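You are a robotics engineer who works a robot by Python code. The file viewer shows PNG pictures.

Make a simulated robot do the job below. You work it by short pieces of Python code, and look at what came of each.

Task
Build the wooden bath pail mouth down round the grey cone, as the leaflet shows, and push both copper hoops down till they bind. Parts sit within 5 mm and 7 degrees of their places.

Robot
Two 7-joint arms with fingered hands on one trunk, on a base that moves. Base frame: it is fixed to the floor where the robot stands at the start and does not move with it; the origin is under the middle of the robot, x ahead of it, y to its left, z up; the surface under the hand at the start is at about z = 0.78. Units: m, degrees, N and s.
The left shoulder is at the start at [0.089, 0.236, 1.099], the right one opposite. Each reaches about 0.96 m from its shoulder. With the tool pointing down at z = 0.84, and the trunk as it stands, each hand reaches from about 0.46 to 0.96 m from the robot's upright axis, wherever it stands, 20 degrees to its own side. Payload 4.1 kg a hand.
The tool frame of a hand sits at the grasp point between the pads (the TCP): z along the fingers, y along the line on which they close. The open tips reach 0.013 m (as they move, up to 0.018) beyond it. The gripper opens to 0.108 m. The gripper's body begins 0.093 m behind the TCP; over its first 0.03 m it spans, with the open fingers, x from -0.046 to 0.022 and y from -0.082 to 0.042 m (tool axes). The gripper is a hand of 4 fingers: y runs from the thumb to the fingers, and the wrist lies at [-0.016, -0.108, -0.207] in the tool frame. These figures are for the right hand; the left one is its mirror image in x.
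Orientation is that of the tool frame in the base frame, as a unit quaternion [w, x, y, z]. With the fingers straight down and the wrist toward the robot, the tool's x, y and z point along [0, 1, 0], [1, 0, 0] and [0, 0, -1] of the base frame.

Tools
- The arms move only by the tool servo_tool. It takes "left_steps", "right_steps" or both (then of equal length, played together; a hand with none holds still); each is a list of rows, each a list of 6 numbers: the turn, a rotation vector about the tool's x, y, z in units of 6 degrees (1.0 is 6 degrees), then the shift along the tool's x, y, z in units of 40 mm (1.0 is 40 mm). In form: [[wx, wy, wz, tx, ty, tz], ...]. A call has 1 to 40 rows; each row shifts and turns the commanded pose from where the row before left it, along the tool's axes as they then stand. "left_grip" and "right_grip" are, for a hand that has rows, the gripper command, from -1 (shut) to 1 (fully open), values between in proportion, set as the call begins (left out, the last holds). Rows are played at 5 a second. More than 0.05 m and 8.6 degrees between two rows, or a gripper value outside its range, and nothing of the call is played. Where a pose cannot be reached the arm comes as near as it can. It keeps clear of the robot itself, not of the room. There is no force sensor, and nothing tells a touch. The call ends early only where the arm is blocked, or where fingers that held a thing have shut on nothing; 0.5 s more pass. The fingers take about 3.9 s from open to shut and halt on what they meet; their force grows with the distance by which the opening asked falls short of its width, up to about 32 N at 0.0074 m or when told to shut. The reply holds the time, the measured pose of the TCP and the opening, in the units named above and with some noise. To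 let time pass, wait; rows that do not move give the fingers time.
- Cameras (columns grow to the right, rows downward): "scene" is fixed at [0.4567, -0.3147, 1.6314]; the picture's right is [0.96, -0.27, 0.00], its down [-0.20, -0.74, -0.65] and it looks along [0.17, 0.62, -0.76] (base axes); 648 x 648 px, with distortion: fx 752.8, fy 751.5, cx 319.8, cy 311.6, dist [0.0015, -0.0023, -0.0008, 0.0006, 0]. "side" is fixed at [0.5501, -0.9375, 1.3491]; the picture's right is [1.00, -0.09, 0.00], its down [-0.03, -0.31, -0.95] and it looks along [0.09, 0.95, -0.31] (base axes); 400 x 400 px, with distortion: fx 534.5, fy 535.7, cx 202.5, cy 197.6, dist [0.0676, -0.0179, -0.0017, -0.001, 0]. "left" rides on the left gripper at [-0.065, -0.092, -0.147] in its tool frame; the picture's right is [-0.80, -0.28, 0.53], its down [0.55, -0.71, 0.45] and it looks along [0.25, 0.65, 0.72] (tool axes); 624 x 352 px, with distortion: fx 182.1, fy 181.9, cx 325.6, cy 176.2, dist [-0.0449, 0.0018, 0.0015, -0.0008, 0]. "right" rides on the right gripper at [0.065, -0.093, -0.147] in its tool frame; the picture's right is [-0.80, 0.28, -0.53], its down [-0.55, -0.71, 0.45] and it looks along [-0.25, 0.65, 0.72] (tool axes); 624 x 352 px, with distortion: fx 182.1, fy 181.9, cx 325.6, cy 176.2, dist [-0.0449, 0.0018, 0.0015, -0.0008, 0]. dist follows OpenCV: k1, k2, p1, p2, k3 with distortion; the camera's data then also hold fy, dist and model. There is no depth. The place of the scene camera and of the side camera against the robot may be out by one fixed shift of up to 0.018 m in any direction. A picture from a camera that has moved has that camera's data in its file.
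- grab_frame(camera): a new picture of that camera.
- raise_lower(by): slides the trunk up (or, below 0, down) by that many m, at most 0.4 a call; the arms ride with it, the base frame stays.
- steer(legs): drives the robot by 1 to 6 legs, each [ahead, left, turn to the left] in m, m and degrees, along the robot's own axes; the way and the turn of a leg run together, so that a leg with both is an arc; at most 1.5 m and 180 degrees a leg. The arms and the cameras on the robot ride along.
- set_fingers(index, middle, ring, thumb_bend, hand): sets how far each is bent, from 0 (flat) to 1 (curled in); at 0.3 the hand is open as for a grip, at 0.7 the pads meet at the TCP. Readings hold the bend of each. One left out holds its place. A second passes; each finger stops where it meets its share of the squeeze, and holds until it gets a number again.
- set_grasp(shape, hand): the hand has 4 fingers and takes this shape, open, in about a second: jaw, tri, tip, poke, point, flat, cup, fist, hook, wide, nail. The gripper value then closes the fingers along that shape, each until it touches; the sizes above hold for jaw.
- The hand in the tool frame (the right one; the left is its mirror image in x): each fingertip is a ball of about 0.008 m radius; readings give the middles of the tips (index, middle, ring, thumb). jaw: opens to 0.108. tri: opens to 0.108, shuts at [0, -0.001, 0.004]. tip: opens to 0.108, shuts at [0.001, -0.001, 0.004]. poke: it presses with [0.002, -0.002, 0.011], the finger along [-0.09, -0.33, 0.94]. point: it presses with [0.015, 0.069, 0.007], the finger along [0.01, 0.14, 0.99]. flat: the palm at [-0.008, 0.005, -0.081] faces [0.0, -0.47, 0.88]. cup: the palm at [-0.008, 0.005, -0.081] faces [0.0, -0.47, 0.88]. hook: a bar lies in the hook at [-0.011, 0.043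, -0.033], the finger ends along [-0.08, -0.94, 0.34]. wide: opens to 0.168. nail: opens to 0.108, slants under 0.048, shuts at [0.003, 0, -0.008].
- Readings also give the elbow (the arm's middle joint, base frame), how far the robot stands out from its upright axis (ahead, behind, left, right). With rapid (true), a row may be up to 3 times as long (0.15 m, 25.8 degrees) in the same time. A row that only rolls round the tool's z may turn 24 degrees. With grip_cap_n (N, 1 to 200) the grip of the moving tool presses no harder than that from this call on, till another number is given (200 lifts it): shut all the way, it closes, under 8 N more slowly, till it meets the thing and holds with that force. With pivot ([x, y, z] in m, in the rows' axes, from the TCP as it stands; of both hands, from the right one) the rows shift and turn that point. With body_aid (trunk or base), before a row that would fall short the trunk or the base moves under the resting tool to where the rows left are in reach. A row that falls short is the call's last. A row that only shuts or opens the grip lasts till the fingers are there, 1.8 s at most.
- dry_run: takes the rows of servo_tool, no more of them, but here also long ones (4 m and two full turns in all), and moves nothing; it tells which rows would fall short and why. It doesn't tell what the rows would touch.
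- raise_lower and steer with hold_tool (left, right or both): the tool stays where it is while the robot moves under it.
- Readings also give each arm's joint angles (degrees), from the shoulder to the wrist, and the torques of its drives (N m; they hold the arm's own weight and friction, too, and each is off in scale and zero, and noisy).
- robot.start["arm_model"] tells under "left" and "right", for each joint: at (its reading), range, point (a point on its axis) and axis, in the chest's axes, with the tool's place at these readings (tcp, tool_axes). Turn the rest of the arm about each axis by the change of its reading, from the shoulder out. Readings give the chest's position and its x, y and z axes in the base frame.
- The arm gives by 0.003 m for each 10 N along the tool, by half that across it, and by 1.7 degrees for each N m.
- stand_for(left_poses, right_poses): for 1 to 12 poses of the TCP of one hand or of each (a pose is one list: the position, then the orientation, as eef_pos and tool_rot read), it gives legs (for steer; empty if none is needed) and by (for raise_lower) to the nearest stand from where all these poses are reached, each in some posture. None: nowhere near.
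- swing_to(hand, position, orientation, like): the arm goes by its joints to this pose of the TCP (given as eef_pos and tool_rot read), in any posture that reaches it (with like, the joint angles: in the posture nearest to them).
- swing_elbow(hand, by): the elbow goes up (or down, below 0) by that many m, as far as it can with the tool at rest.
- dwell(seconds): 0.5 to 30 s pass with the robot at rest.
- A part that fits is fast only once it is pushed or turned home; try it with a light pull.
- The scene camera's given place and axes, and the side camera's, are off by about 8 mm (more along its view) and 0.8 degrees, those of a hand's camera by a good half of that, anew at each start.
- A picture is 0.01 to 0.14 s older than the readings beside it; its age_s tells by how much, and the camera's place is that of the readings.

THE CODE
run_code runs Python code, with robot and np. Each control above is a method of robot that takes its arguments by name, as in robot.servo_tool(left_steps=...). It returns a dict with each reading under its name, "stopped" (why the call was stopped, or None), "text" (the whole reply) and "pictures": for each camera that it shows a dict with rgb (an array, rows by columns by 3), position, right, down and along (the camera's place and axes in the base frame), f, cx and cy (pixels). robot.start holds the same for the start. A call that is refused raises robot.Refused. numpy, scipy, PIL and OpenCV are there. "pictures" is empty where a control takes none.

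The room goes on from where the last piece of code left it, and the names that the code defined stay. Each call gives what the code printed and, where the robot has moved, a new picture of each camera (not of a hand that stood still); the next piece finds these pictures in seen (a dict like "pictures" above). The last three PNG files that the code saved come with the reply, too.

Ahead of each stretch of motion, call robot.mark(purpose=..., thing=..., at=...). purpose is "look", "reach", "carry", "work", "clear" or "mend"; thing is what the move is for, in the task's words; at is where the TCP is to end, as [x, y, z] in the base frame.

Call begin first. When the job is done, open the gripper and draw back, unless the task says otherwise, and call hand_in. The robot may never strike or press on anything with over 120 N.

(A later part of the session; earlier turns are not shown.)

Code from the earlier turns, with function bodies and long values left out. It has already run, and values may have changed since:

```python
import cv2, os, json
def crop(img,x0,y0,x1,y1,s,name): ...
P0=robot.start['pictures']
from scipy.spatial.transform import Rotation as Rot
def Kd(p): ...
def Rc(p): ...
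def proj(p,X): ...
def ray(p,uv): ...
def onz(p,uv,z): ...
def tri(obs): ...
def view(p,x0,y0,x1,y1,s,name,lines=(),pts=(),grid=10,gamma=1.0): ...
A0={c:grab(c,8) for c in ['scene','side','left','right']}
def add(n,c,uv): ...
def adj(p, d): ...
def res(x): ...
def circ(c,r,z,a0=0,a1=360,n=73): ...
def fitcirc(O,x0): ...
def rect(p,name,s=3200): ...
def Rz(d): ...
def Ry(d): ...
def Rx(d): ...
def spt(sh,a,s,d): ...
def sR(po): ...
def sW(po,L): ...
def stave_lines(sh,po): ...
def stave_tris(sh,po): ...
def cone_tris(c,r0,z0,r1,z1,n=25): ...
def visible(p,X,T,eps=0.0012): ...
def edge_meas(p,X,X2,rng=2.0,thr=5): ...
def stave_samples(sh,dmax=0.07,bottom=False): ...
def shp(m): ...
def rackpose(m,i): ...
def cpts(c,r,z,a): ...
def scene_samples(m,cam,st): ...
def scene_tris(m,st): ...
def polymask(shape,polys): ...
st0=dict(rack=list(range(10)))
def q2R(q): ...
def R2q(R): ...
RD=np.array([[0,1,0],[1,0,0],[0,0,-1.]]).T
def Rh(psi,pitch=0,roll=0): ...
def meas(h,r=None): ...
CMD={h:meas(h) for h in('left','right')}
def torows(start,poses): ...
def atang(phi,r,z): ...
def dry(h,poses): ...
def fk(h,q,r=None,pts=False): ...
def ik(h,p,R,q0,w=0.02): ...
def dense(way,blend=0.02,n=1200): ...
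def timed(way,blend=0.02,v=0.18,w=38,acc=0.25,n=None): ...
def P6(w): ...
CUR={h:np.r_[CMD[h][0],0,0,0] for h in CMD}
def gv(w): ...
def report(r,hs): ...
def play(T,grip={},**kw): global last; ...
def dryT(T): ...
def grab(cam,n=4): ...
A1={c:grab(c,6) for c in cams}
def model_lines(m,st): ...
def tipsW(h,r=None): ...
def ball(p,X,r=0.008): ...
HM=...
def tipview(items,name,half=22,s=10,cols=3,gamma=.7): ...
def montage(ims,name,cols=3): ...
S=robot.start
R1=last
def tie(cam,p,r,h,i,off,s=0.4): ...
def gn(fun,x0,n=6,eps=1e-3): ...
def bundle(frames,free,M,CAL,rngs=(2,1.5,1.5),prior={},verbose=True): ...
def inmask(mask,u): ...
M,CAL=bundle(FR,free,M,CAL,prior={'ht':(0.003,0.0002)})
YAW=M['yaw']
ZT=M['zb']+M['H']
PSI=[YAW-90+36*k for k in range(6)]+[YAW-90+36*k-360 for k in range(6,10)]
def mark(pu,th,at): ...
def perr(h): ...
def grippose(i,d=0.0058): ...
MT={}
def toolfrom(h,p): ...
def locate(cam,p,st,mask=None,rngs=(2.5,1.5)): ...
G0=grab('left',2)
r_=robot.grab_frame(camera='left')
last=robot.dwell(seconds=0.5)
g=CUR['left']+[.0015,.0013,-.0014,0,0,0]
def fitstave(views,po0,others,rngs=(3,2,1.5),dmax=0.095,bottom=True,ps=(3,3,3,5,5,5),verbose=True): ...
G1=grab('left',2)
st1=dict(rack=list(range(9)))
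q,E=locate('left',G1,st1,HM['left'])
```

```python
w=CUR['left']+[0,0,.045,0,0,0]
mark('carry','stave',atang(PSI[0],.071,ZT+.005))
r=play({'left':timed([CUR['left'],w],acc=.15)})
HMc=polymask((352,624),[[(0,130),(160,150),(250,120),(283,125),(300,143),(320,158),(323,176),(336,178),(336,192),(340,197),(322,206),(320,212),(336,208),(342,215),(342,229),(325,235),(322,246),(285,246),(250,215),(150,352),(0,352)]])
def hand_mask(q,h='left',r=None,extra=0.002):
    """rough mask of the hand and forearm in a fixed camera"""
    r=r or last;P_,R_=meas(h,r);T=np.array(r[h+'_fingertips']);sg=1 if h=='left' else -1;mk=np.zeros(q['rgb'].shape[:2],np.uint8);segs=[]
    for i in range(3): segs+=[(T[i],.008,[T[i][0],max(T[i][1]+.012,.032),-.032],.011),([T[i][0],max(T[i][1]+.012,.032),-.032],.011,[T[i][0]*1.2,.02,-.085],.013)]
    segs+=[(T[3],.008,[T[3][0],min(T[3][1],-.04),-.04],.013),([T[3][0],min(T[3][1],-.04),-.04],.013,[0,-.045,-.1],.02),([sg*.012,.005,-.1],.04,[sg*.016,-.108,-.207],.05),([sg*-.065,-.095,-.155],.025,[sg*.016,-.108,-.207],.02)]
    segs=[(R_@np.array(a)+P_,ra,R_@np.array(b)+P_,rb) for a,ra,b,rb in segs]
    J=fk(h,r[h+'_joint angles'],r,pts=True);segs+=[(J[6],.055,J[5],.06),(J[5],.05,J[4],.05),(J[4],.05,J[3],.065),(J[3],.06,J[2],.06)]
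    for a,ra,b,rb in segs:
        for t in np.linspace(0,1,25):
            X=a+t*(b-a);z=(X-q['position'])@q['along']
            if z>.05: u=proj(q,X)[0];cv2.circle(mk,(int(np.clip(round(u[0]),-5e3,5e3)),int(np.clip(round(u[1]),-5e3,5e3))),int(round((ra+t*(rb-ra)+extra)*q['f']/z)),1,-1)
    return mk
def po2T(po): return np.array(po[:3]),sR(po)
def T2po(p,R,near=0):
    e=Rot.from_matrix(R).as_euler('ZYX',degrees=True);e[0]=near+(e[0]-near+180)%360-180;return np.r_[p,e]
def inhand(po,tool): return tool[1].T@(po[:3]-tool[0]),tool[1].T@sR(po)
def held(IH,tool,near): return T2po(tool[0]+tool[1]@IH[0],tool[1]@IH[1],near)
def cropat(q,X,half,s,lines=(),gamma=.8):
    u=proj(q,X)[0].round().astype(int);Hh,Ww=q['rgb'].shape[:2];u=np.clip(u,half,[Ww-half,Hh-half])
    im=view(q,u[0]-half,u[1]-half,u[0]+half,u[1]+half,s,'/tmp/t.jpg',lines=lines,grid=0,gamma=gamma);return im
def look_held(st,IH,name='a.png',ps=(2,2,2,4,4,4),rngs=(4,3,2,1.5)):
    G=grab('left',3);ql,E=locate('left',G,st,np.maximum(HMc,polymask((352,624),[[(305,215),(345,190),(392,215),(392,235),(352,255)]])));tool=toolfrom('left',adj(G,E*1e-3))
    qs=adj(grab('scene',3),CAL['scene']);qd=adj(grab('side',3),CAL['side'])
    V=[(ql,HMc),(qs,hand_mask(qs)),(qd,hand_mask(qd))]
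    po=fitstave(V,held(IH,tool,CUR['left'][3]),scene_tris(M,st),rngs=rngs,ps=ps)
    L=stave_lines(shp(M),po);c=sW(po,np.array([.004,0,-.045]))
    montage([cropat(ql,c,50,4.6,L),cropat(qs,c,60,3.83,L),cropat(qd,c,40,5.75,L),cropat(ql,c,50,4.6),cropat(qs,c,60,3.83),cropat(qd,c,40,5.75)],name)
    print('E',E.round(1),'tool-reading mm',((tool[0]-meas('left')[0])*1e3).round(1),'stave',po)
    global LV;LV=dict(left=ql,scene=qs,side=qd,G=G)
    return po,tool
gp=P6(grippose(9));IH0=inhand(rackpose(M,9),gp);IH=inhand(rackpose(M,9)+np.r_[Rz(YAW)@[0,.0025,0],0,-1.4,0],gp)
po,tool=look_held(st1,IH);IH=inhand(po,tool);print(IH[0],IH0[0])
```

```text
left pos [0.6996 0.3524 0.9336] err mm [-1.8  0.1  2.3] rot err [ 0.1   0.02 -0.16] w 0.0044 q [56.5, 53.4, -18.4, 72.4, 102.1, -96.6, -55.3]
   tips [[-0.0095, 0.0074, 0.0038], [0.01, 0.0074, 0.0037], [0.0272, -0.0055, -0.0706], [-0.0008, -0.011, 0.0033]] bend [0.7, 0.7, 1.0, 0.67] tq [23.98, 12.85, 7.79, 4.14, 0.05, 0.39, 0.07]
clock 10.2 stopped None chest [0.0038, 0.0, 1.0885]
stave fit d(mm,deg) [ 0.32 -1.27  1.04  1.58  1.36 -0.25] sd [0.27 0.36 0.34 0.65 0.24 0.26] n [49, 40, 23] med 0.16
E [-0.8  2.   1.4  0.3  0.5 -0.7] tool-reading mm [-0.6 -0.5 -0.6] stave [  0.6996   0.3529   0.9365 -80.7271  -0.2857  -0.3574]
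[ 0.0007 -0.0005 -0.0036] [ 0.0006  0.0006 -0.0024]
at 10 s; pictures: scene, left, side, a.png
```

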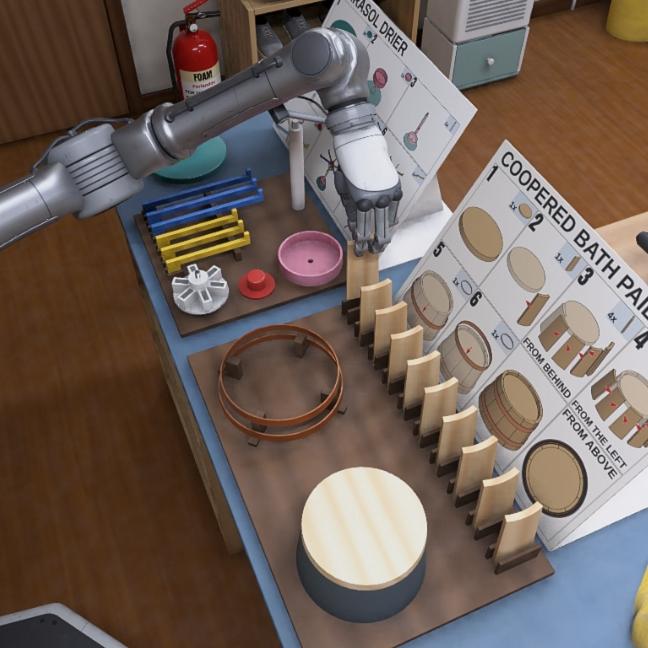

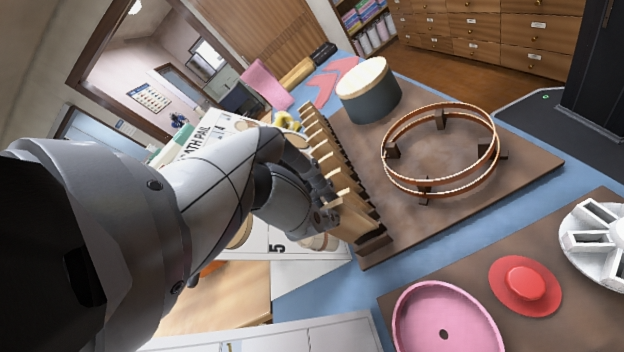

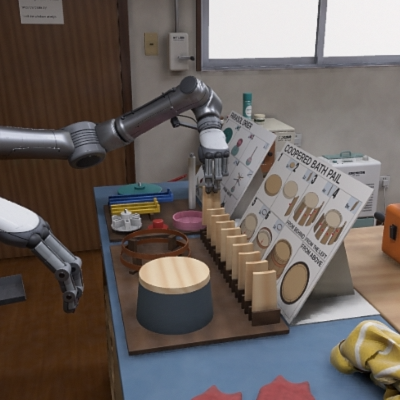

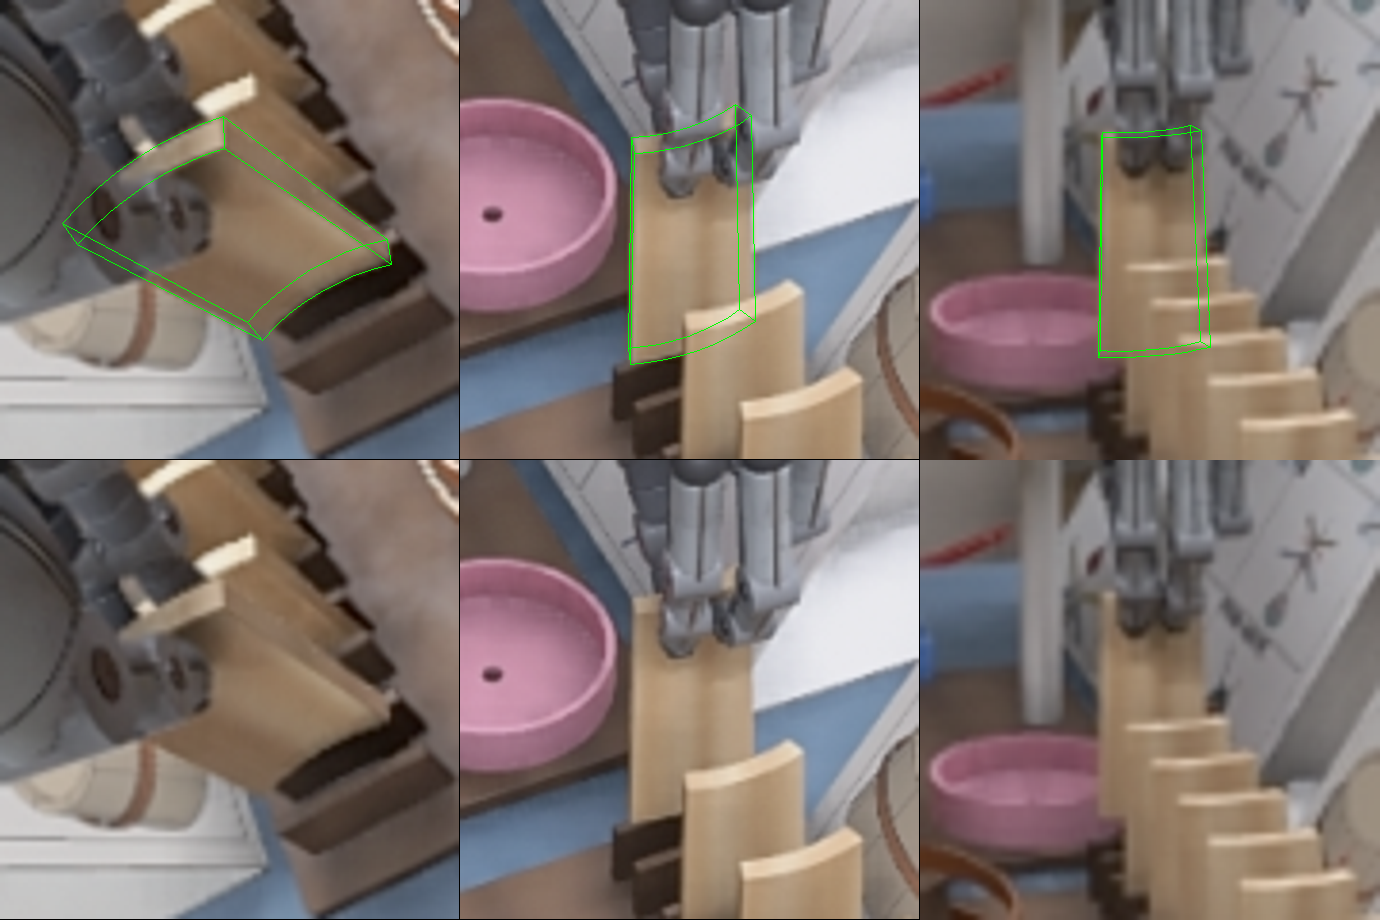

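```python
def W6(tool,near):
    # R = Rz(psi) RD Rx(pitch) Ry(roll)
    e=Rot.from_matrix(RD.T@tool[1]).as_euler('ZXY',degrees=True);ps=-e[0];ps=near+(ps-near+180)%360-180;return np.r_[tool[0],ps,e[1],e[2]]
assert np.allclose(W6(P6([1,2,3,-200,-7,2]),-190),[1,2,3,-200,-7,2])
def toolfor(po,IH): R=sR(po)@IH[1].T;return W6((po[:3]-R@IH[0],R),po[3])
RF=0.0713
def place_po(phi,dr=0,dz=0): return np.r_[atang(phi,RF+dr,ZT+dz),phi,0,0]
OFF=CUR['left']-W6(tool,CUR['left'][3]);print(OFF)
e=toolfor(place_po(PSI[0],.012,.02),IH)+OFF
top=toolfor(place_po(PSI[0],.022,.122),IH)+OFF
up=CUR['left'].copy();up[2]=top[2];up[:3]+=Rz(YAW)@[-.03,0,0]
T=timed([CUR['left'],up,top,e],blend=[.03,.03]);print(len(T),dryT({'left':T})[:40])
mark('carry','stave',toolfor(place_po(PSI[0],0,.008),IH))
r=play({'left':T})
po,tool=look_held(st1,IH);IH=inhand(po,tool);print(IH[0],po-place_po(PSI[0],.012,.02))
```

```text
[ 0.0024  0.0004 -0.0018  0.1521 -0.0551  0.1069]
21 every row is in reach
left fingertips at
left pos [ 0.6009 -0.0932  0.9081] err mm [-0.8 -0.1  2.3] rot err [ 0.03 -0.05  0.35] w 0.0035 q [63.3, 25.6, -43.5, 104.1, 75.3, -73.4, -5.4]
   tips [[-0.0091, 0.0072, 0.0055], [0.0093, 0.0081, 0.005], [0.0272, -0.0055, -0.0706], [-0.0008, -0.011, 0.0033]] bend [0.69, 0.7, 1.0, 0.67] tq [23.73, 5.06, 9.61, 3.42, -0.77, 0.83, 0.1]
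clock 15.6 stopped None chest [0.0043, -0.0026, 1.0869]
stave fit d(mm,deg) [-0.07  0.01 -0.53  0.2   2.29 -0.13] sd [0.21 0.32 0.31 0.57 0.23 0.24] n [27, 41, 36] med 0.11
E [ 1.1  2.1 -1.6  0.5 -0.8 -0.4] tool-reading mm [-0.3 -0.3 -0.3] stave [  0.6011  -0.0925   0.9108 -81.5847   2.2006  -0.1928]
[ 0.0007 -0.0006 -0.0031] [ 0.0012  0.     -0.0003  0.5563  2.2006 -0.1928]
at 16 s; pictures: scene, left, side, a.png
```

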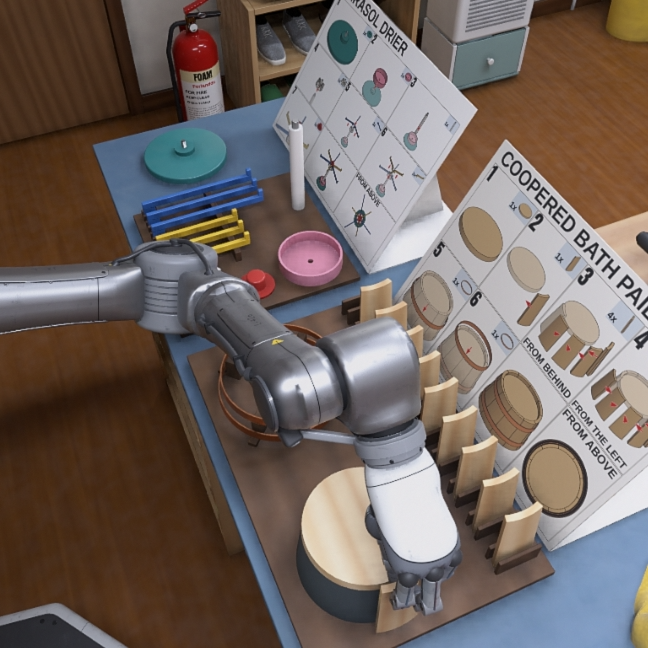

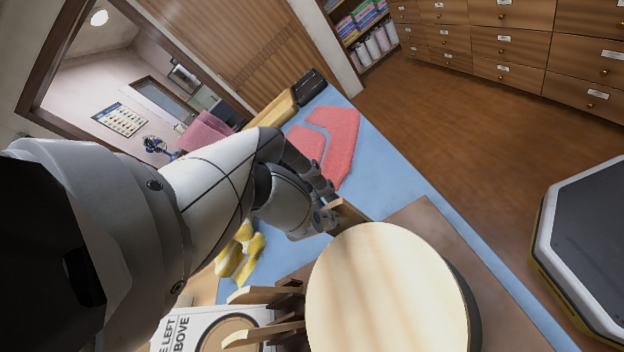

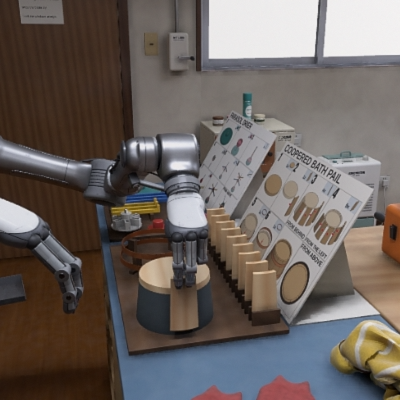

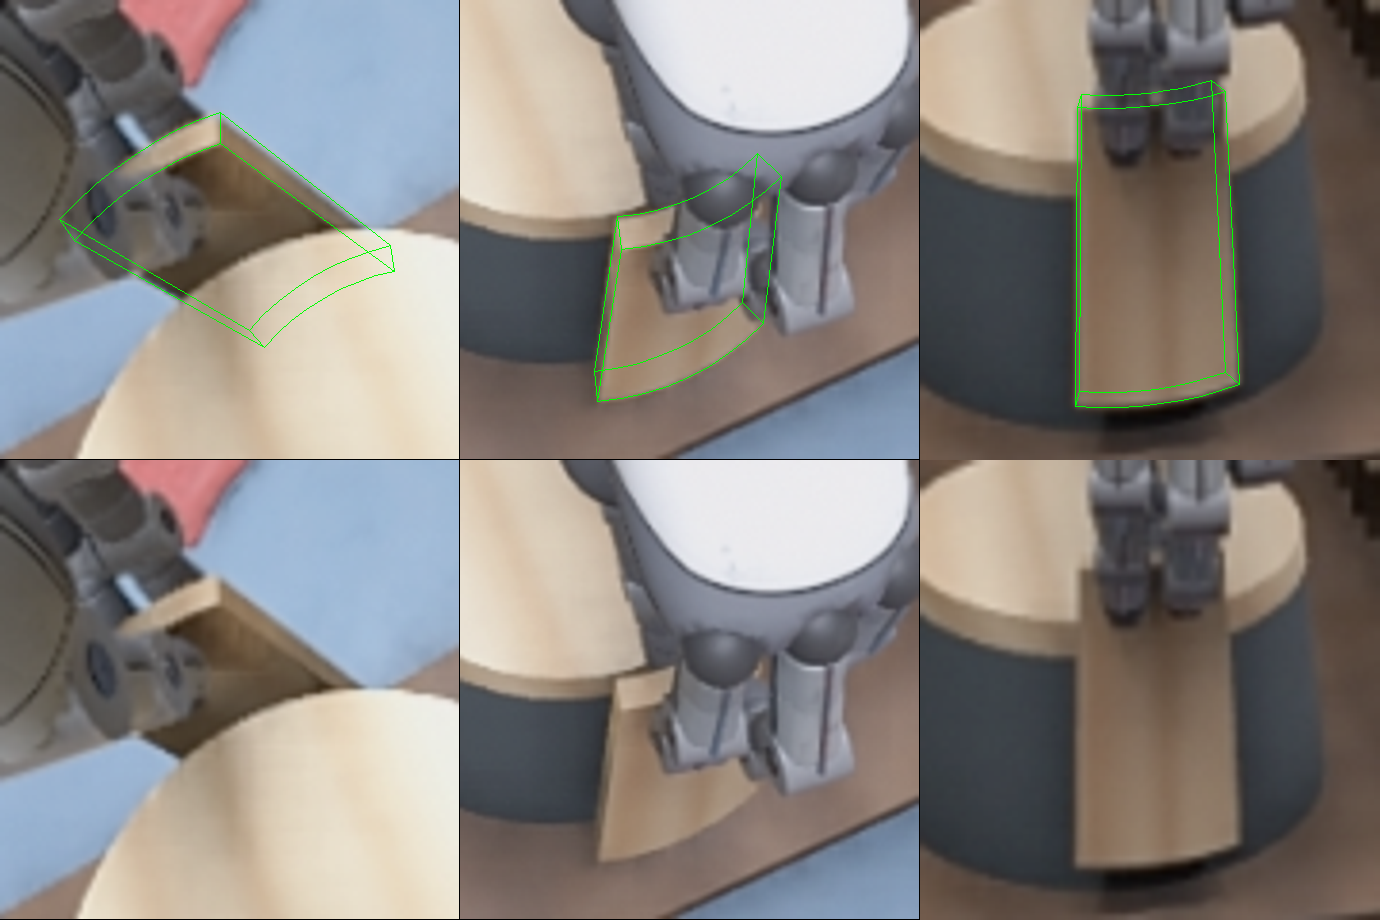

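```python
OFF=CUR['left']-W6(tool,CUR['left'][3]);print(OFF)
e=toolfor(place_po(PSI[0],0,.0085),IH)+OFF
m_=toolfor(place_po(PSI[0],.004,.012),IH)+OFF
T=timed([CUR['left'],m_,e],blend=.005,acc=.08);print(len(T),e)
r=play({'left':T})
po,tool=look_held(st1,IH);IH=inhand(po,tool);print(IH[0],po-place_po(PSI[0],0,.0085));print('thumb centre over disc',tipsW('left')[3][2]-M['zd'])
qr=adj(grab('right',4),CAL['right']);X=tipsW('left')[3]
montage([cropat(LV['left'],X,35,9),cropat(qr,X,20,15.7)],'b.png')
```

```text
[ 0.0011  0.0004 -0.002  -0.2114  0.0348  0.1717]
5 [  0.5988  -0.0813   0.8947 -84.1918  -8.8978   0.6168]
left pos [ 0.5968 -0.0828  0.8979] err mm [-2.  -1.5  3.2] rot err [ 0.13  0.16 -0.  ] w 0.0033 q [60.5, 27.1, -42.7, 105.9, 75.9, -71.8, -7.7]
   tips [[-0.0096, 0.009, 0.0034], [0.0093, 0.0081, 0.005], [0.0272, -0.0055, -0.0706], [-0.0008, -0.011, 0.0033]] bend [0.7, 0.7, 1.0, 0.68] tq [22.31, 5.85, 8.66, 2.6, -0.74, 0.33, 0.04]
clock 17.1 stopped None chest [0.004, -0.0027, 1.087]
stave fit d(mm,deg) [-0.24 -0.    0.36 -0.34 -0.7  -0.77] sd [0.23 0.33 0.32 0.6  0.24 0.25] n [15, 39, 37] med 0.11
E [-0.6  2.5 -2.6  0.9 -0.2 -0.4] tool-reading mm [0.5 0.4 0. ] stave [  0.5977  -0.0814   0.9012 -82.8274  -0.3596  -0.9812]
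[ 0.0004 -0.0005 -0.0034] [-0.0006 -0.0007  0.0016 -0.6864 -0.3596 -0.9812]
thumb centre over disc 0.010716257686000819
at 17 s; pictures: scene, left, side, a.png, b.png
```

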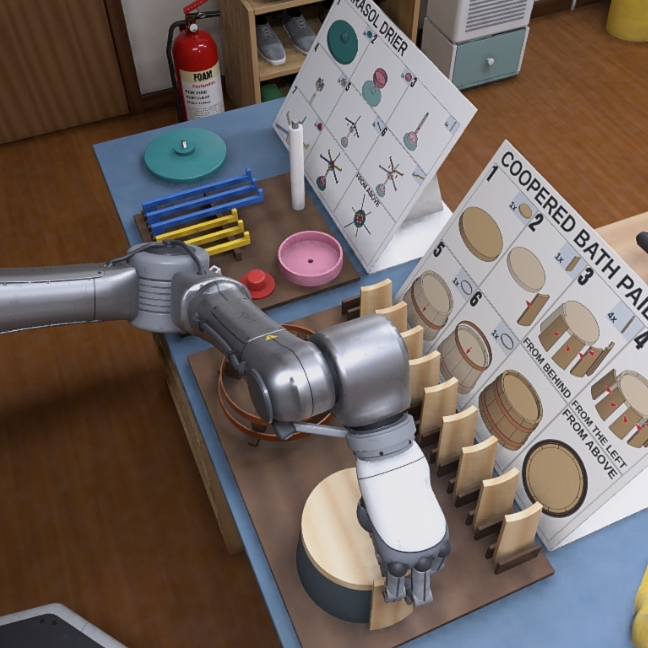

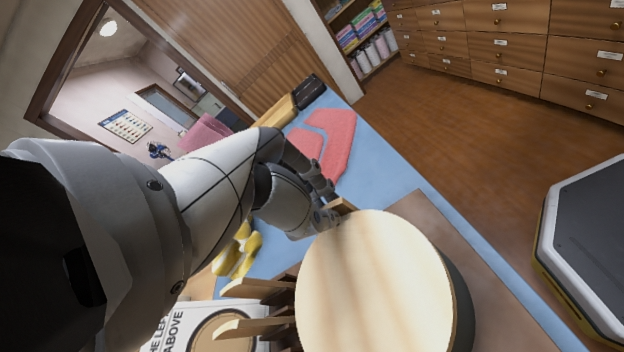

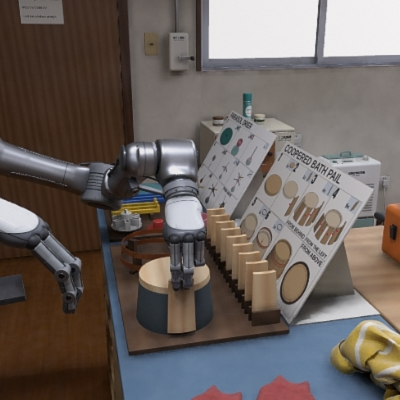

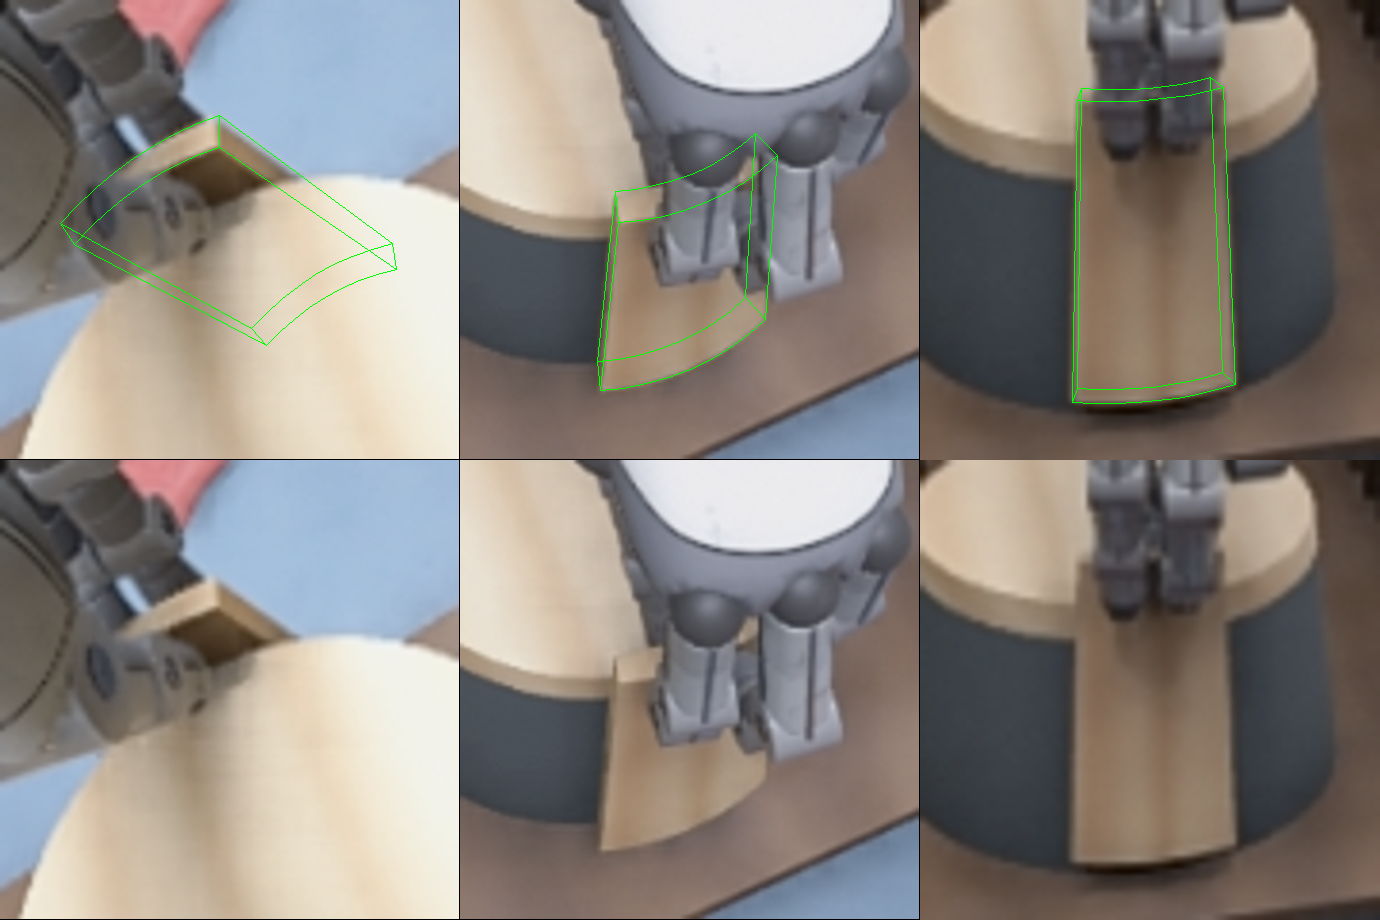

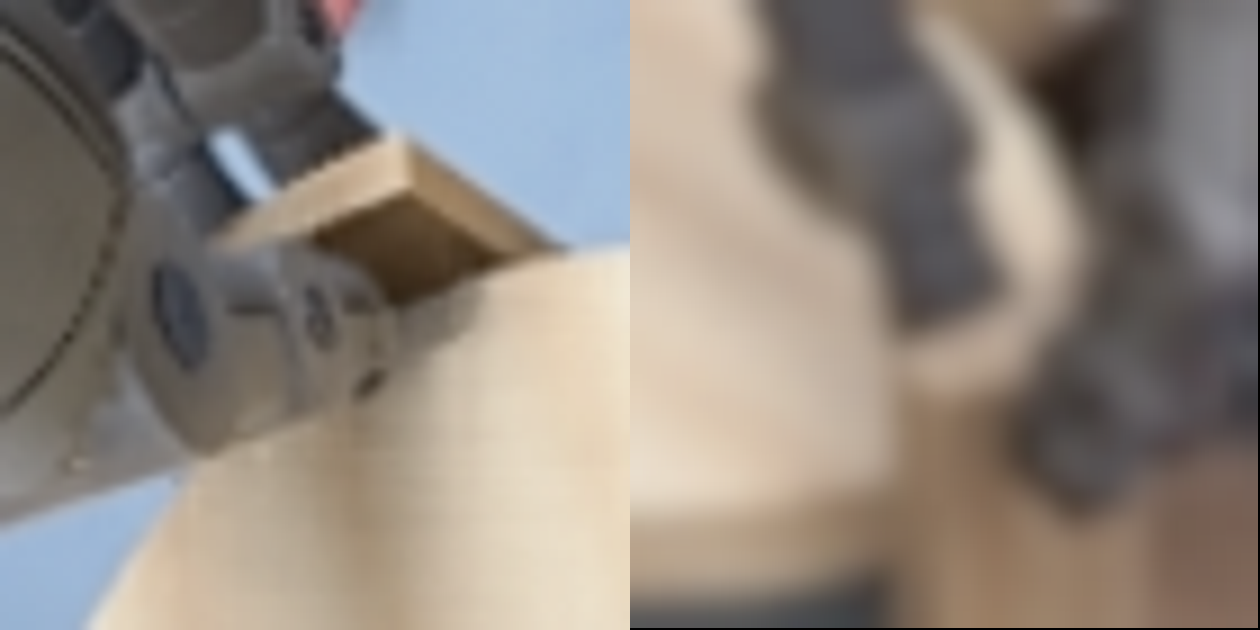

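```python
OFF=CUR['left']-W6(tool,CUR['left'][3]);print(OFF)
e=toolfor(place_po(PSI[0],0,.0075),IH)+OFF
r=play({'left':timed([CUR['left'],e],acc=.05)})
po,tool=look_held(st1,IH);IH=inhand(po,tool);print(IH[0],po-place_po(PSI[0],0,.0075));print('thumb centre over disc',tipsW('left')[3][2]-M['zd'])
qr=adj(grab('right',4),CAL['right']);X=tipsW('left')[3]
montage([cropat(LV['left'],X,35,9),cropat(qr,X,20,15.7)],'b.png')
```

```text
[ 0.0015  0.0011 -0.0032  0.1015 -0.302   0.3919]
left pos [ 0.5981 -0.0821  0.8967] err mm [-1.4 -1.5  4.7] rot err [0.13 0.37 0.17] w 0.0036 q [60.4, 27.2, -43.1, 106.5, 74.3, -71.7, -6.7]
   tips [[-0.0101, 0.0085, 0.0039], [0.0093, 0.0081, 0.005], [0.0272, -0.0055, -0.0706], [-0.0014, -0.0102, 0.0029]] bend [0.69, 0.69, 1.0, 0.68] tq [19.58, 5.47, 6.18, 1.65, -0.7, -0.17, -0.09]
clock 18.4 stopped None chest [0.0038, -0.0024, 1.0887]
stave fit d(mm,deg) [-0.78 -0.06  0.43  0.23  1.05 -0.41] sd [0.28 0.33 0.32 0.6  0.24 0.28] n [14, 38, 36] med 0.12
E [-1.   1.  -2.   0.5  0.1 -0.2] tool-reading mm [ 0.9 -0.3  0.3] stave [  0.5984  -0.0814   0.9008 -81.588    0.874   -0.575 ]
[-0.0003 -0.0005 -0.0039] [ 0.0002 -0.0007  0.0022  0.5529  0.874  -0.575 ]
thumb centre over disc 0.01007952525950262
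at 18 s; pictures: scene, side, a.png, b.png
```

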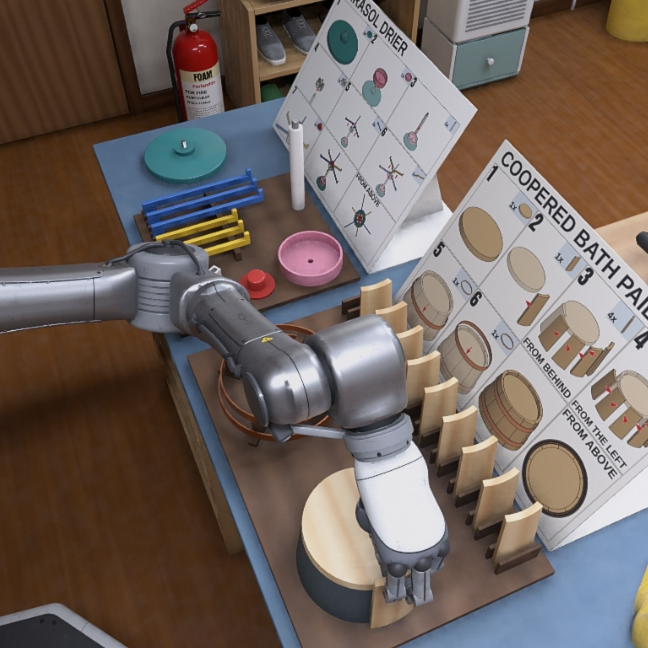

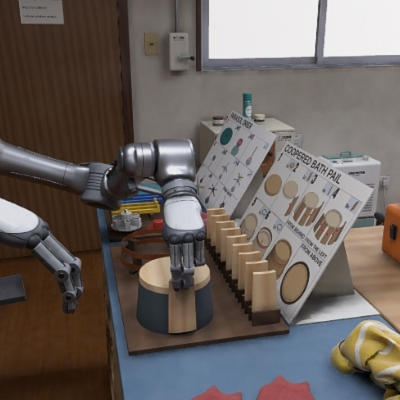

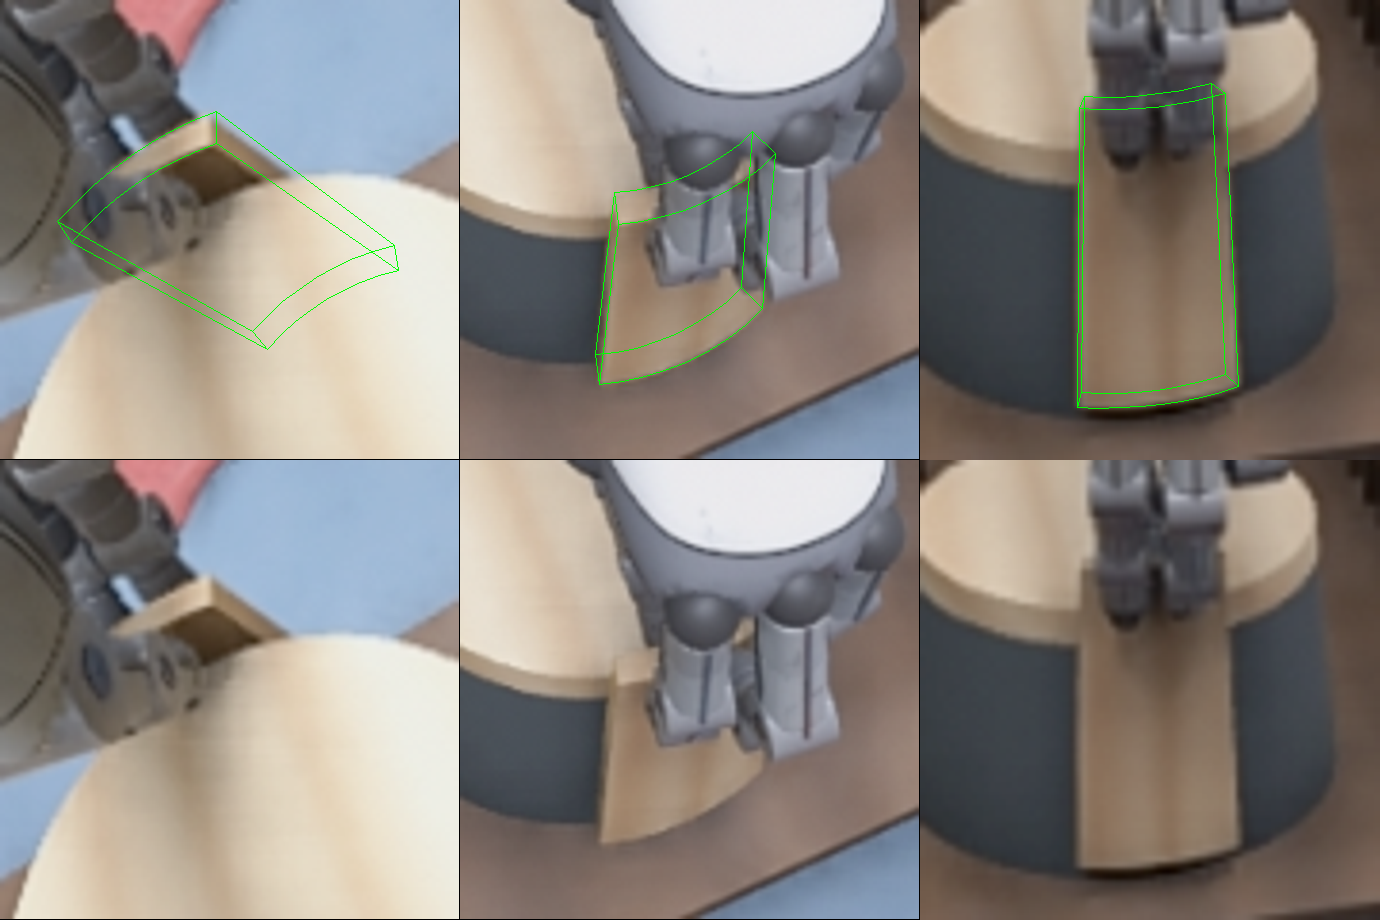

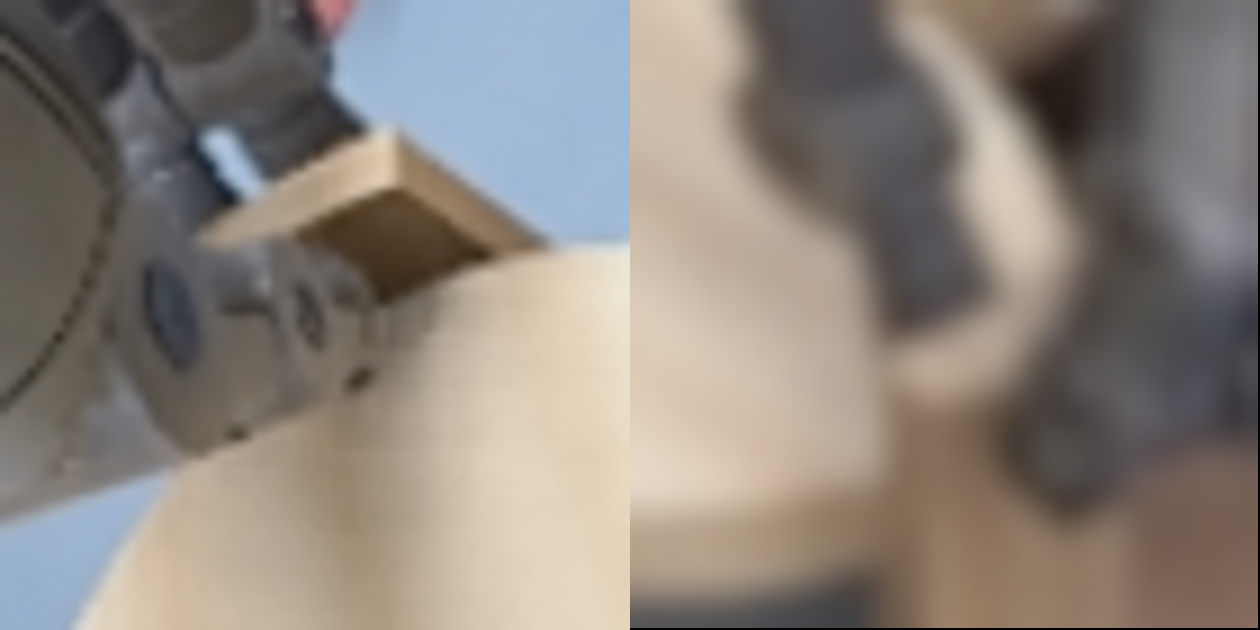

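```python
e=CUR['left']+[0,0,.0032,0,0,0]
mark('clear','stave',e)
r=play({'left':[e]})
r=play({'left':[e,e,e]},{'left':gv(0.016)})
def look_placed(st,idx,name='a.png',usehand=True,ps=(3,3,.3,5,2,.3),rngs=(3,2,1.5),verbose=True):
    V=[]
    qs=adj(grab('scene',3),CAL['scene']);qd=adj(grab('side',3),CAL['side'])
    V=[(qs,hand_mask(qs)),(qd,hand_mask(qd))]
    G=grab('left',3);ql,E=locate('left',G,st,HM['left']);V.append((ql,HM['left']))
    for i in idx:
        o=dict(st,placed=[p for j,p in enumerate(st['placed']) if j!=i]);p0=st['placed'][i].copy();p0[2]=ZT;p0[4:]=0
        st['placed'][i]=fitstave(V if usehand else V[:2],p0,scene_tris(M,o),rngs=rngs,ps=ps,verbose=verbose)
    for i,po in enumerate(st['placed']): print(i,polar(po))
    L=sum([stave_lines(shp(M),st['placed'][i]) for i in idx],[]);c=np.array([M['cx'],M['cy'],0.845]);hl=int(np.clip(182*.11/np.linalg.norm(ql['position']-c)*1.4,40,170))
    montage([cropat(ql,c,hl,230/hl,L),cropat(qs,c,95,2.42,L),cropat(qd,c,55,4.18,L),cropat(ql,c,hl,230/hl),cropat(qs,c,95,2.42),cropat(qd,c,55,4.18)],name)
    global LV;LV=dict(left=ql,scene=qs,side=qd,G=G)
    return toolfrom('left',adj(G,E*1e-3))
def polar(po):
    o={}
    for nm,X in(('top',po[:3]),('foot',sW(po,np.array([M['k']*.1,0,-.1])))):
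        d=X[:2]-[M['cx'],M['cy']];a=np.degrees(np.arctan2(d[1],d[0]));o[nm]=(round(float(np.hypot(*d))*1e3,1),round(float(po[3]+(a-po[3]+180)%360-180),2))
    o['yaw,lean,side']=tuple(po[3:].round(2).tolist());o['dz']=round(float(po[2]-ZT)*1e3,1);return o
ST=dict(rack=list(range(9)),placed=[place_po(PSI[0])])
tool=look_placed(ST,[0])
```

```text
left pos [ 0.5983 -0.0824  0.8968] err mm [-1.2 -1.8  1.6] rot err [0.25 0.36 0.06] w 0.0044 q [60.5, 27.1, -43.1, 106.4, 74.4, -71.8, -6.6]
   tips [[-0.0094, 0.0081, 0.0035], [0.0093, 0.0081, 0.005], [0.0272, -0.0055, -0.0706], [-0.0013, -0.0109, 0.0023]] bend [0.7, 0.7, 1.0, 0.67] tq [22.3, 5.75, 8.75, 2.56, -0.8, 0.34, -0.03]
clock 19.1 stopped None chest [0.0042, -0.0024, 1.0886]
left pos [ 0.5999 -0.0827  0.8979] err mm [ 0.4 -2.1  2.7] rot err [ 0.16 -0.09  0.2 ] w 0.0158 q [60.4, 27.2, -43.1, 106.7, 73.9, -71.6, -6.5]
   tips [[-0.0091, 0.014, 0.0037], [0.0083, 0.0147, 0.0044], [0.0272, -0.0055, -0.0706], [-0.0001, -0.0173, 0.0035]] bend [0.66, 0.65, 1.0, 0.62] tq [20.58, 5.59, 6.95, 2.3, -0.52, -0.08, -0.01]
clock 21.0 stopped None chest [0.0041, -0.0025, 1.0887]
stave fit d(mm,deg) [-2.96 -0.41 -0.21 -1.36 -0.11 -0.  ] sd [0.23 0.23 0.21 0.69 0.19 0.2 ] n [48, 41, 17] med 0.17
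0 {'top': (71.4, -84.54), 'foot': (81.0, -84.42), 'yaw,lean,side': (-83.5, -0.11, -0.0), 'dz': -0.2}
at 21 s; pictures: scene, left, side, a.png
```

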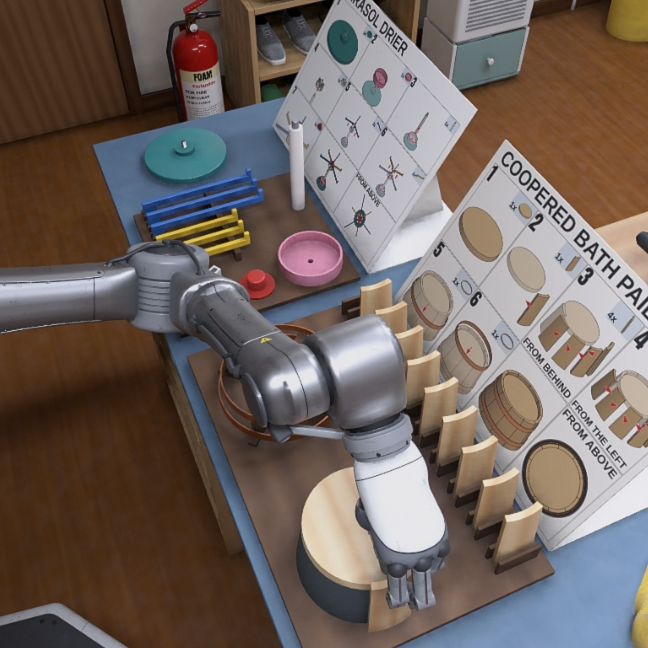

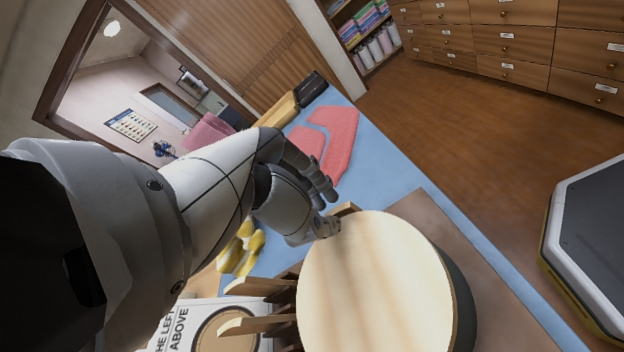

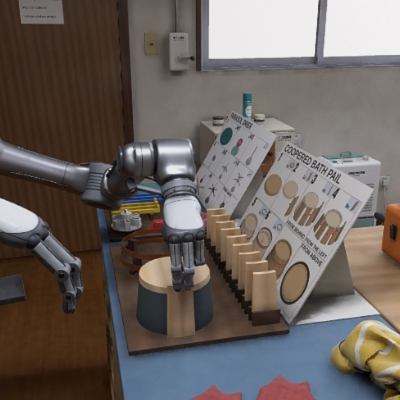

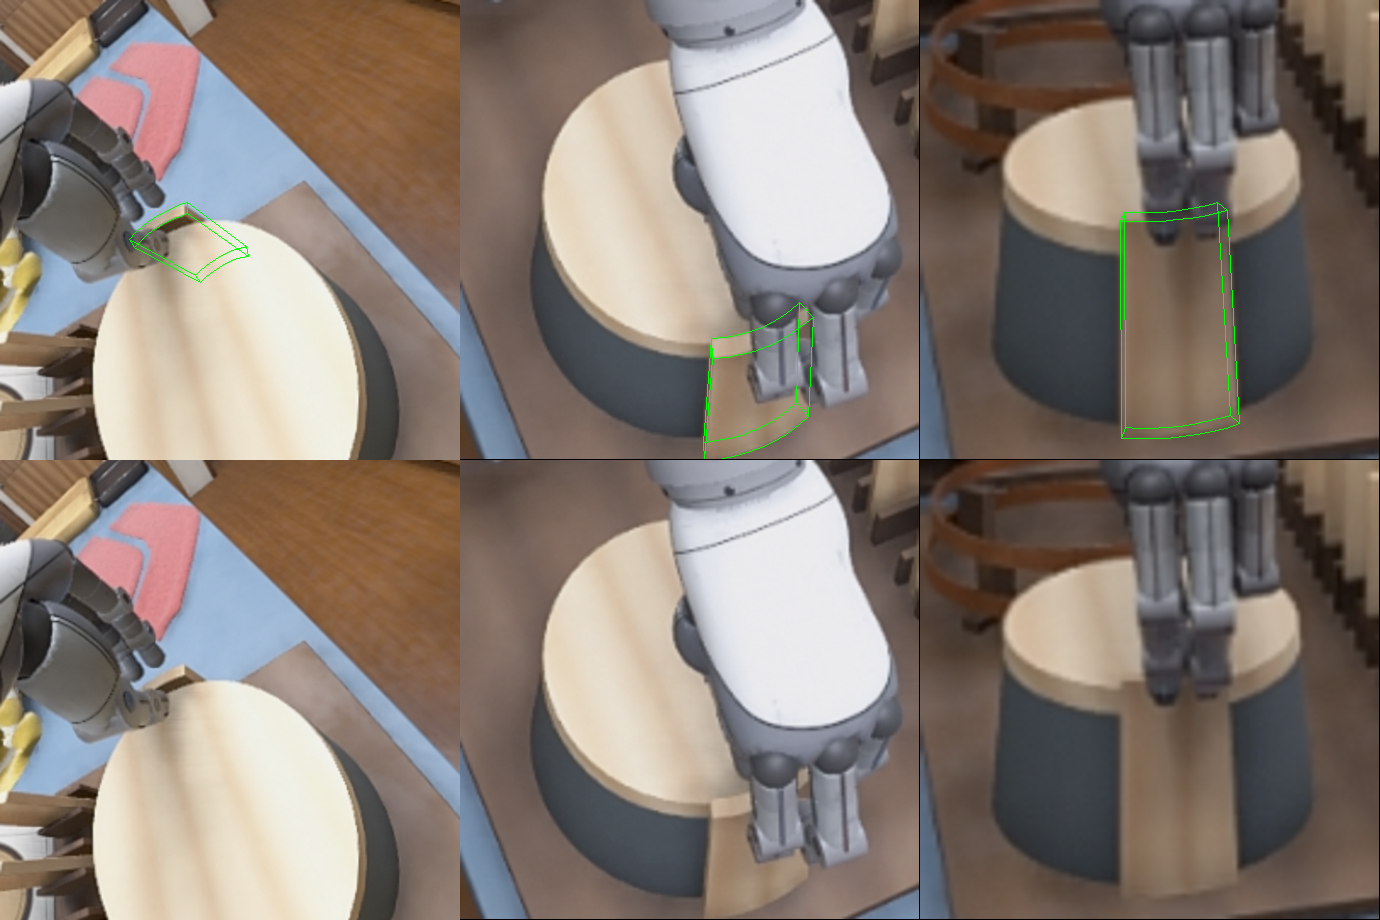

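```python
OFFG=np.array([.0022,.0007,-.0022,0,0,0]);DG=0.0035
def go_pick(i,extra=[]):
    g=grippose(i,DG)+OFFG;up=CUR['left'].copy();up[2]=ZT+.05;ab=g.copy();ab[2]=ZT+.05
    T=timed([CUR['left'],up]+extra+[ab,g],blend=.022);t=dryT({'left':T[:40]});print(len(T),t[:120].split('\n')[0]);assert t.startswith('every')
    mark('reach','stave',grippose(i,DG))
    for j in range(0,len(T),40): r=play({'left':T[j:j+40]},{'left':gv(0.022)})
    return r
def close_on(i,tool):
    d=grippose(i,DG)[:3]-tool[0];print('grip corr mm',(d*1e3).round(1));assert np.abs(d).max()<.004
    g=CUR['left']+np.r_[d,0,0,0];return play({'left':[g]*4},{'left':-1})
r=go_pick(8)
tool=look_placed(ST,[0]);print(grippose(8,DG)[:3]-tool[0])
view(LV['scene'],285,455,445,645,6,'b.png',lines=model_lines(M,ST),grid=0)
```

```text
17 every row is in reach
left pos [0.7055 0.3062 0.888 ] err mm [-2.4 -1.7 -0.7] rot err [-0.01  0.04  0.29] w 0.0226 q [54.3, 51.0, -23.2, 76.4, 100.9, -89.3, -53.2]
   tips [[-0.0093, 0.0181, 0.0038], [0.0088, 0.0177, 0.0051], [0.0268, -0.0084, -0.0601], [0.0013, -0.0204, 0.0026]] bend [0.62, 0.62, 0.95, 0.61] tq [23.58, 13.09, 8.68, 4.1, 0.05, 0.51, 0.1]
clock 25.6 stopped None chest [0.004, -0.0005, 1.087]
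stave fit d(mm,deg) [-0.05 -0.2  -0.11 -0.24 -0.02  0.04] sd [0.18 0.18 0.19 0.46 0.15 0.18] n [75, 61, 31] med 0.16
0 {'top': (71.6, -84.6), 'foot': (81.0, -84.46), 'yaw,lean,side': (-83.74, -0.02, 0.04), 'dz': -0.1}
[0.0003 0.0018 0.0011]
at 26 s; pictures: scene, left, side, a.png, b.png
```

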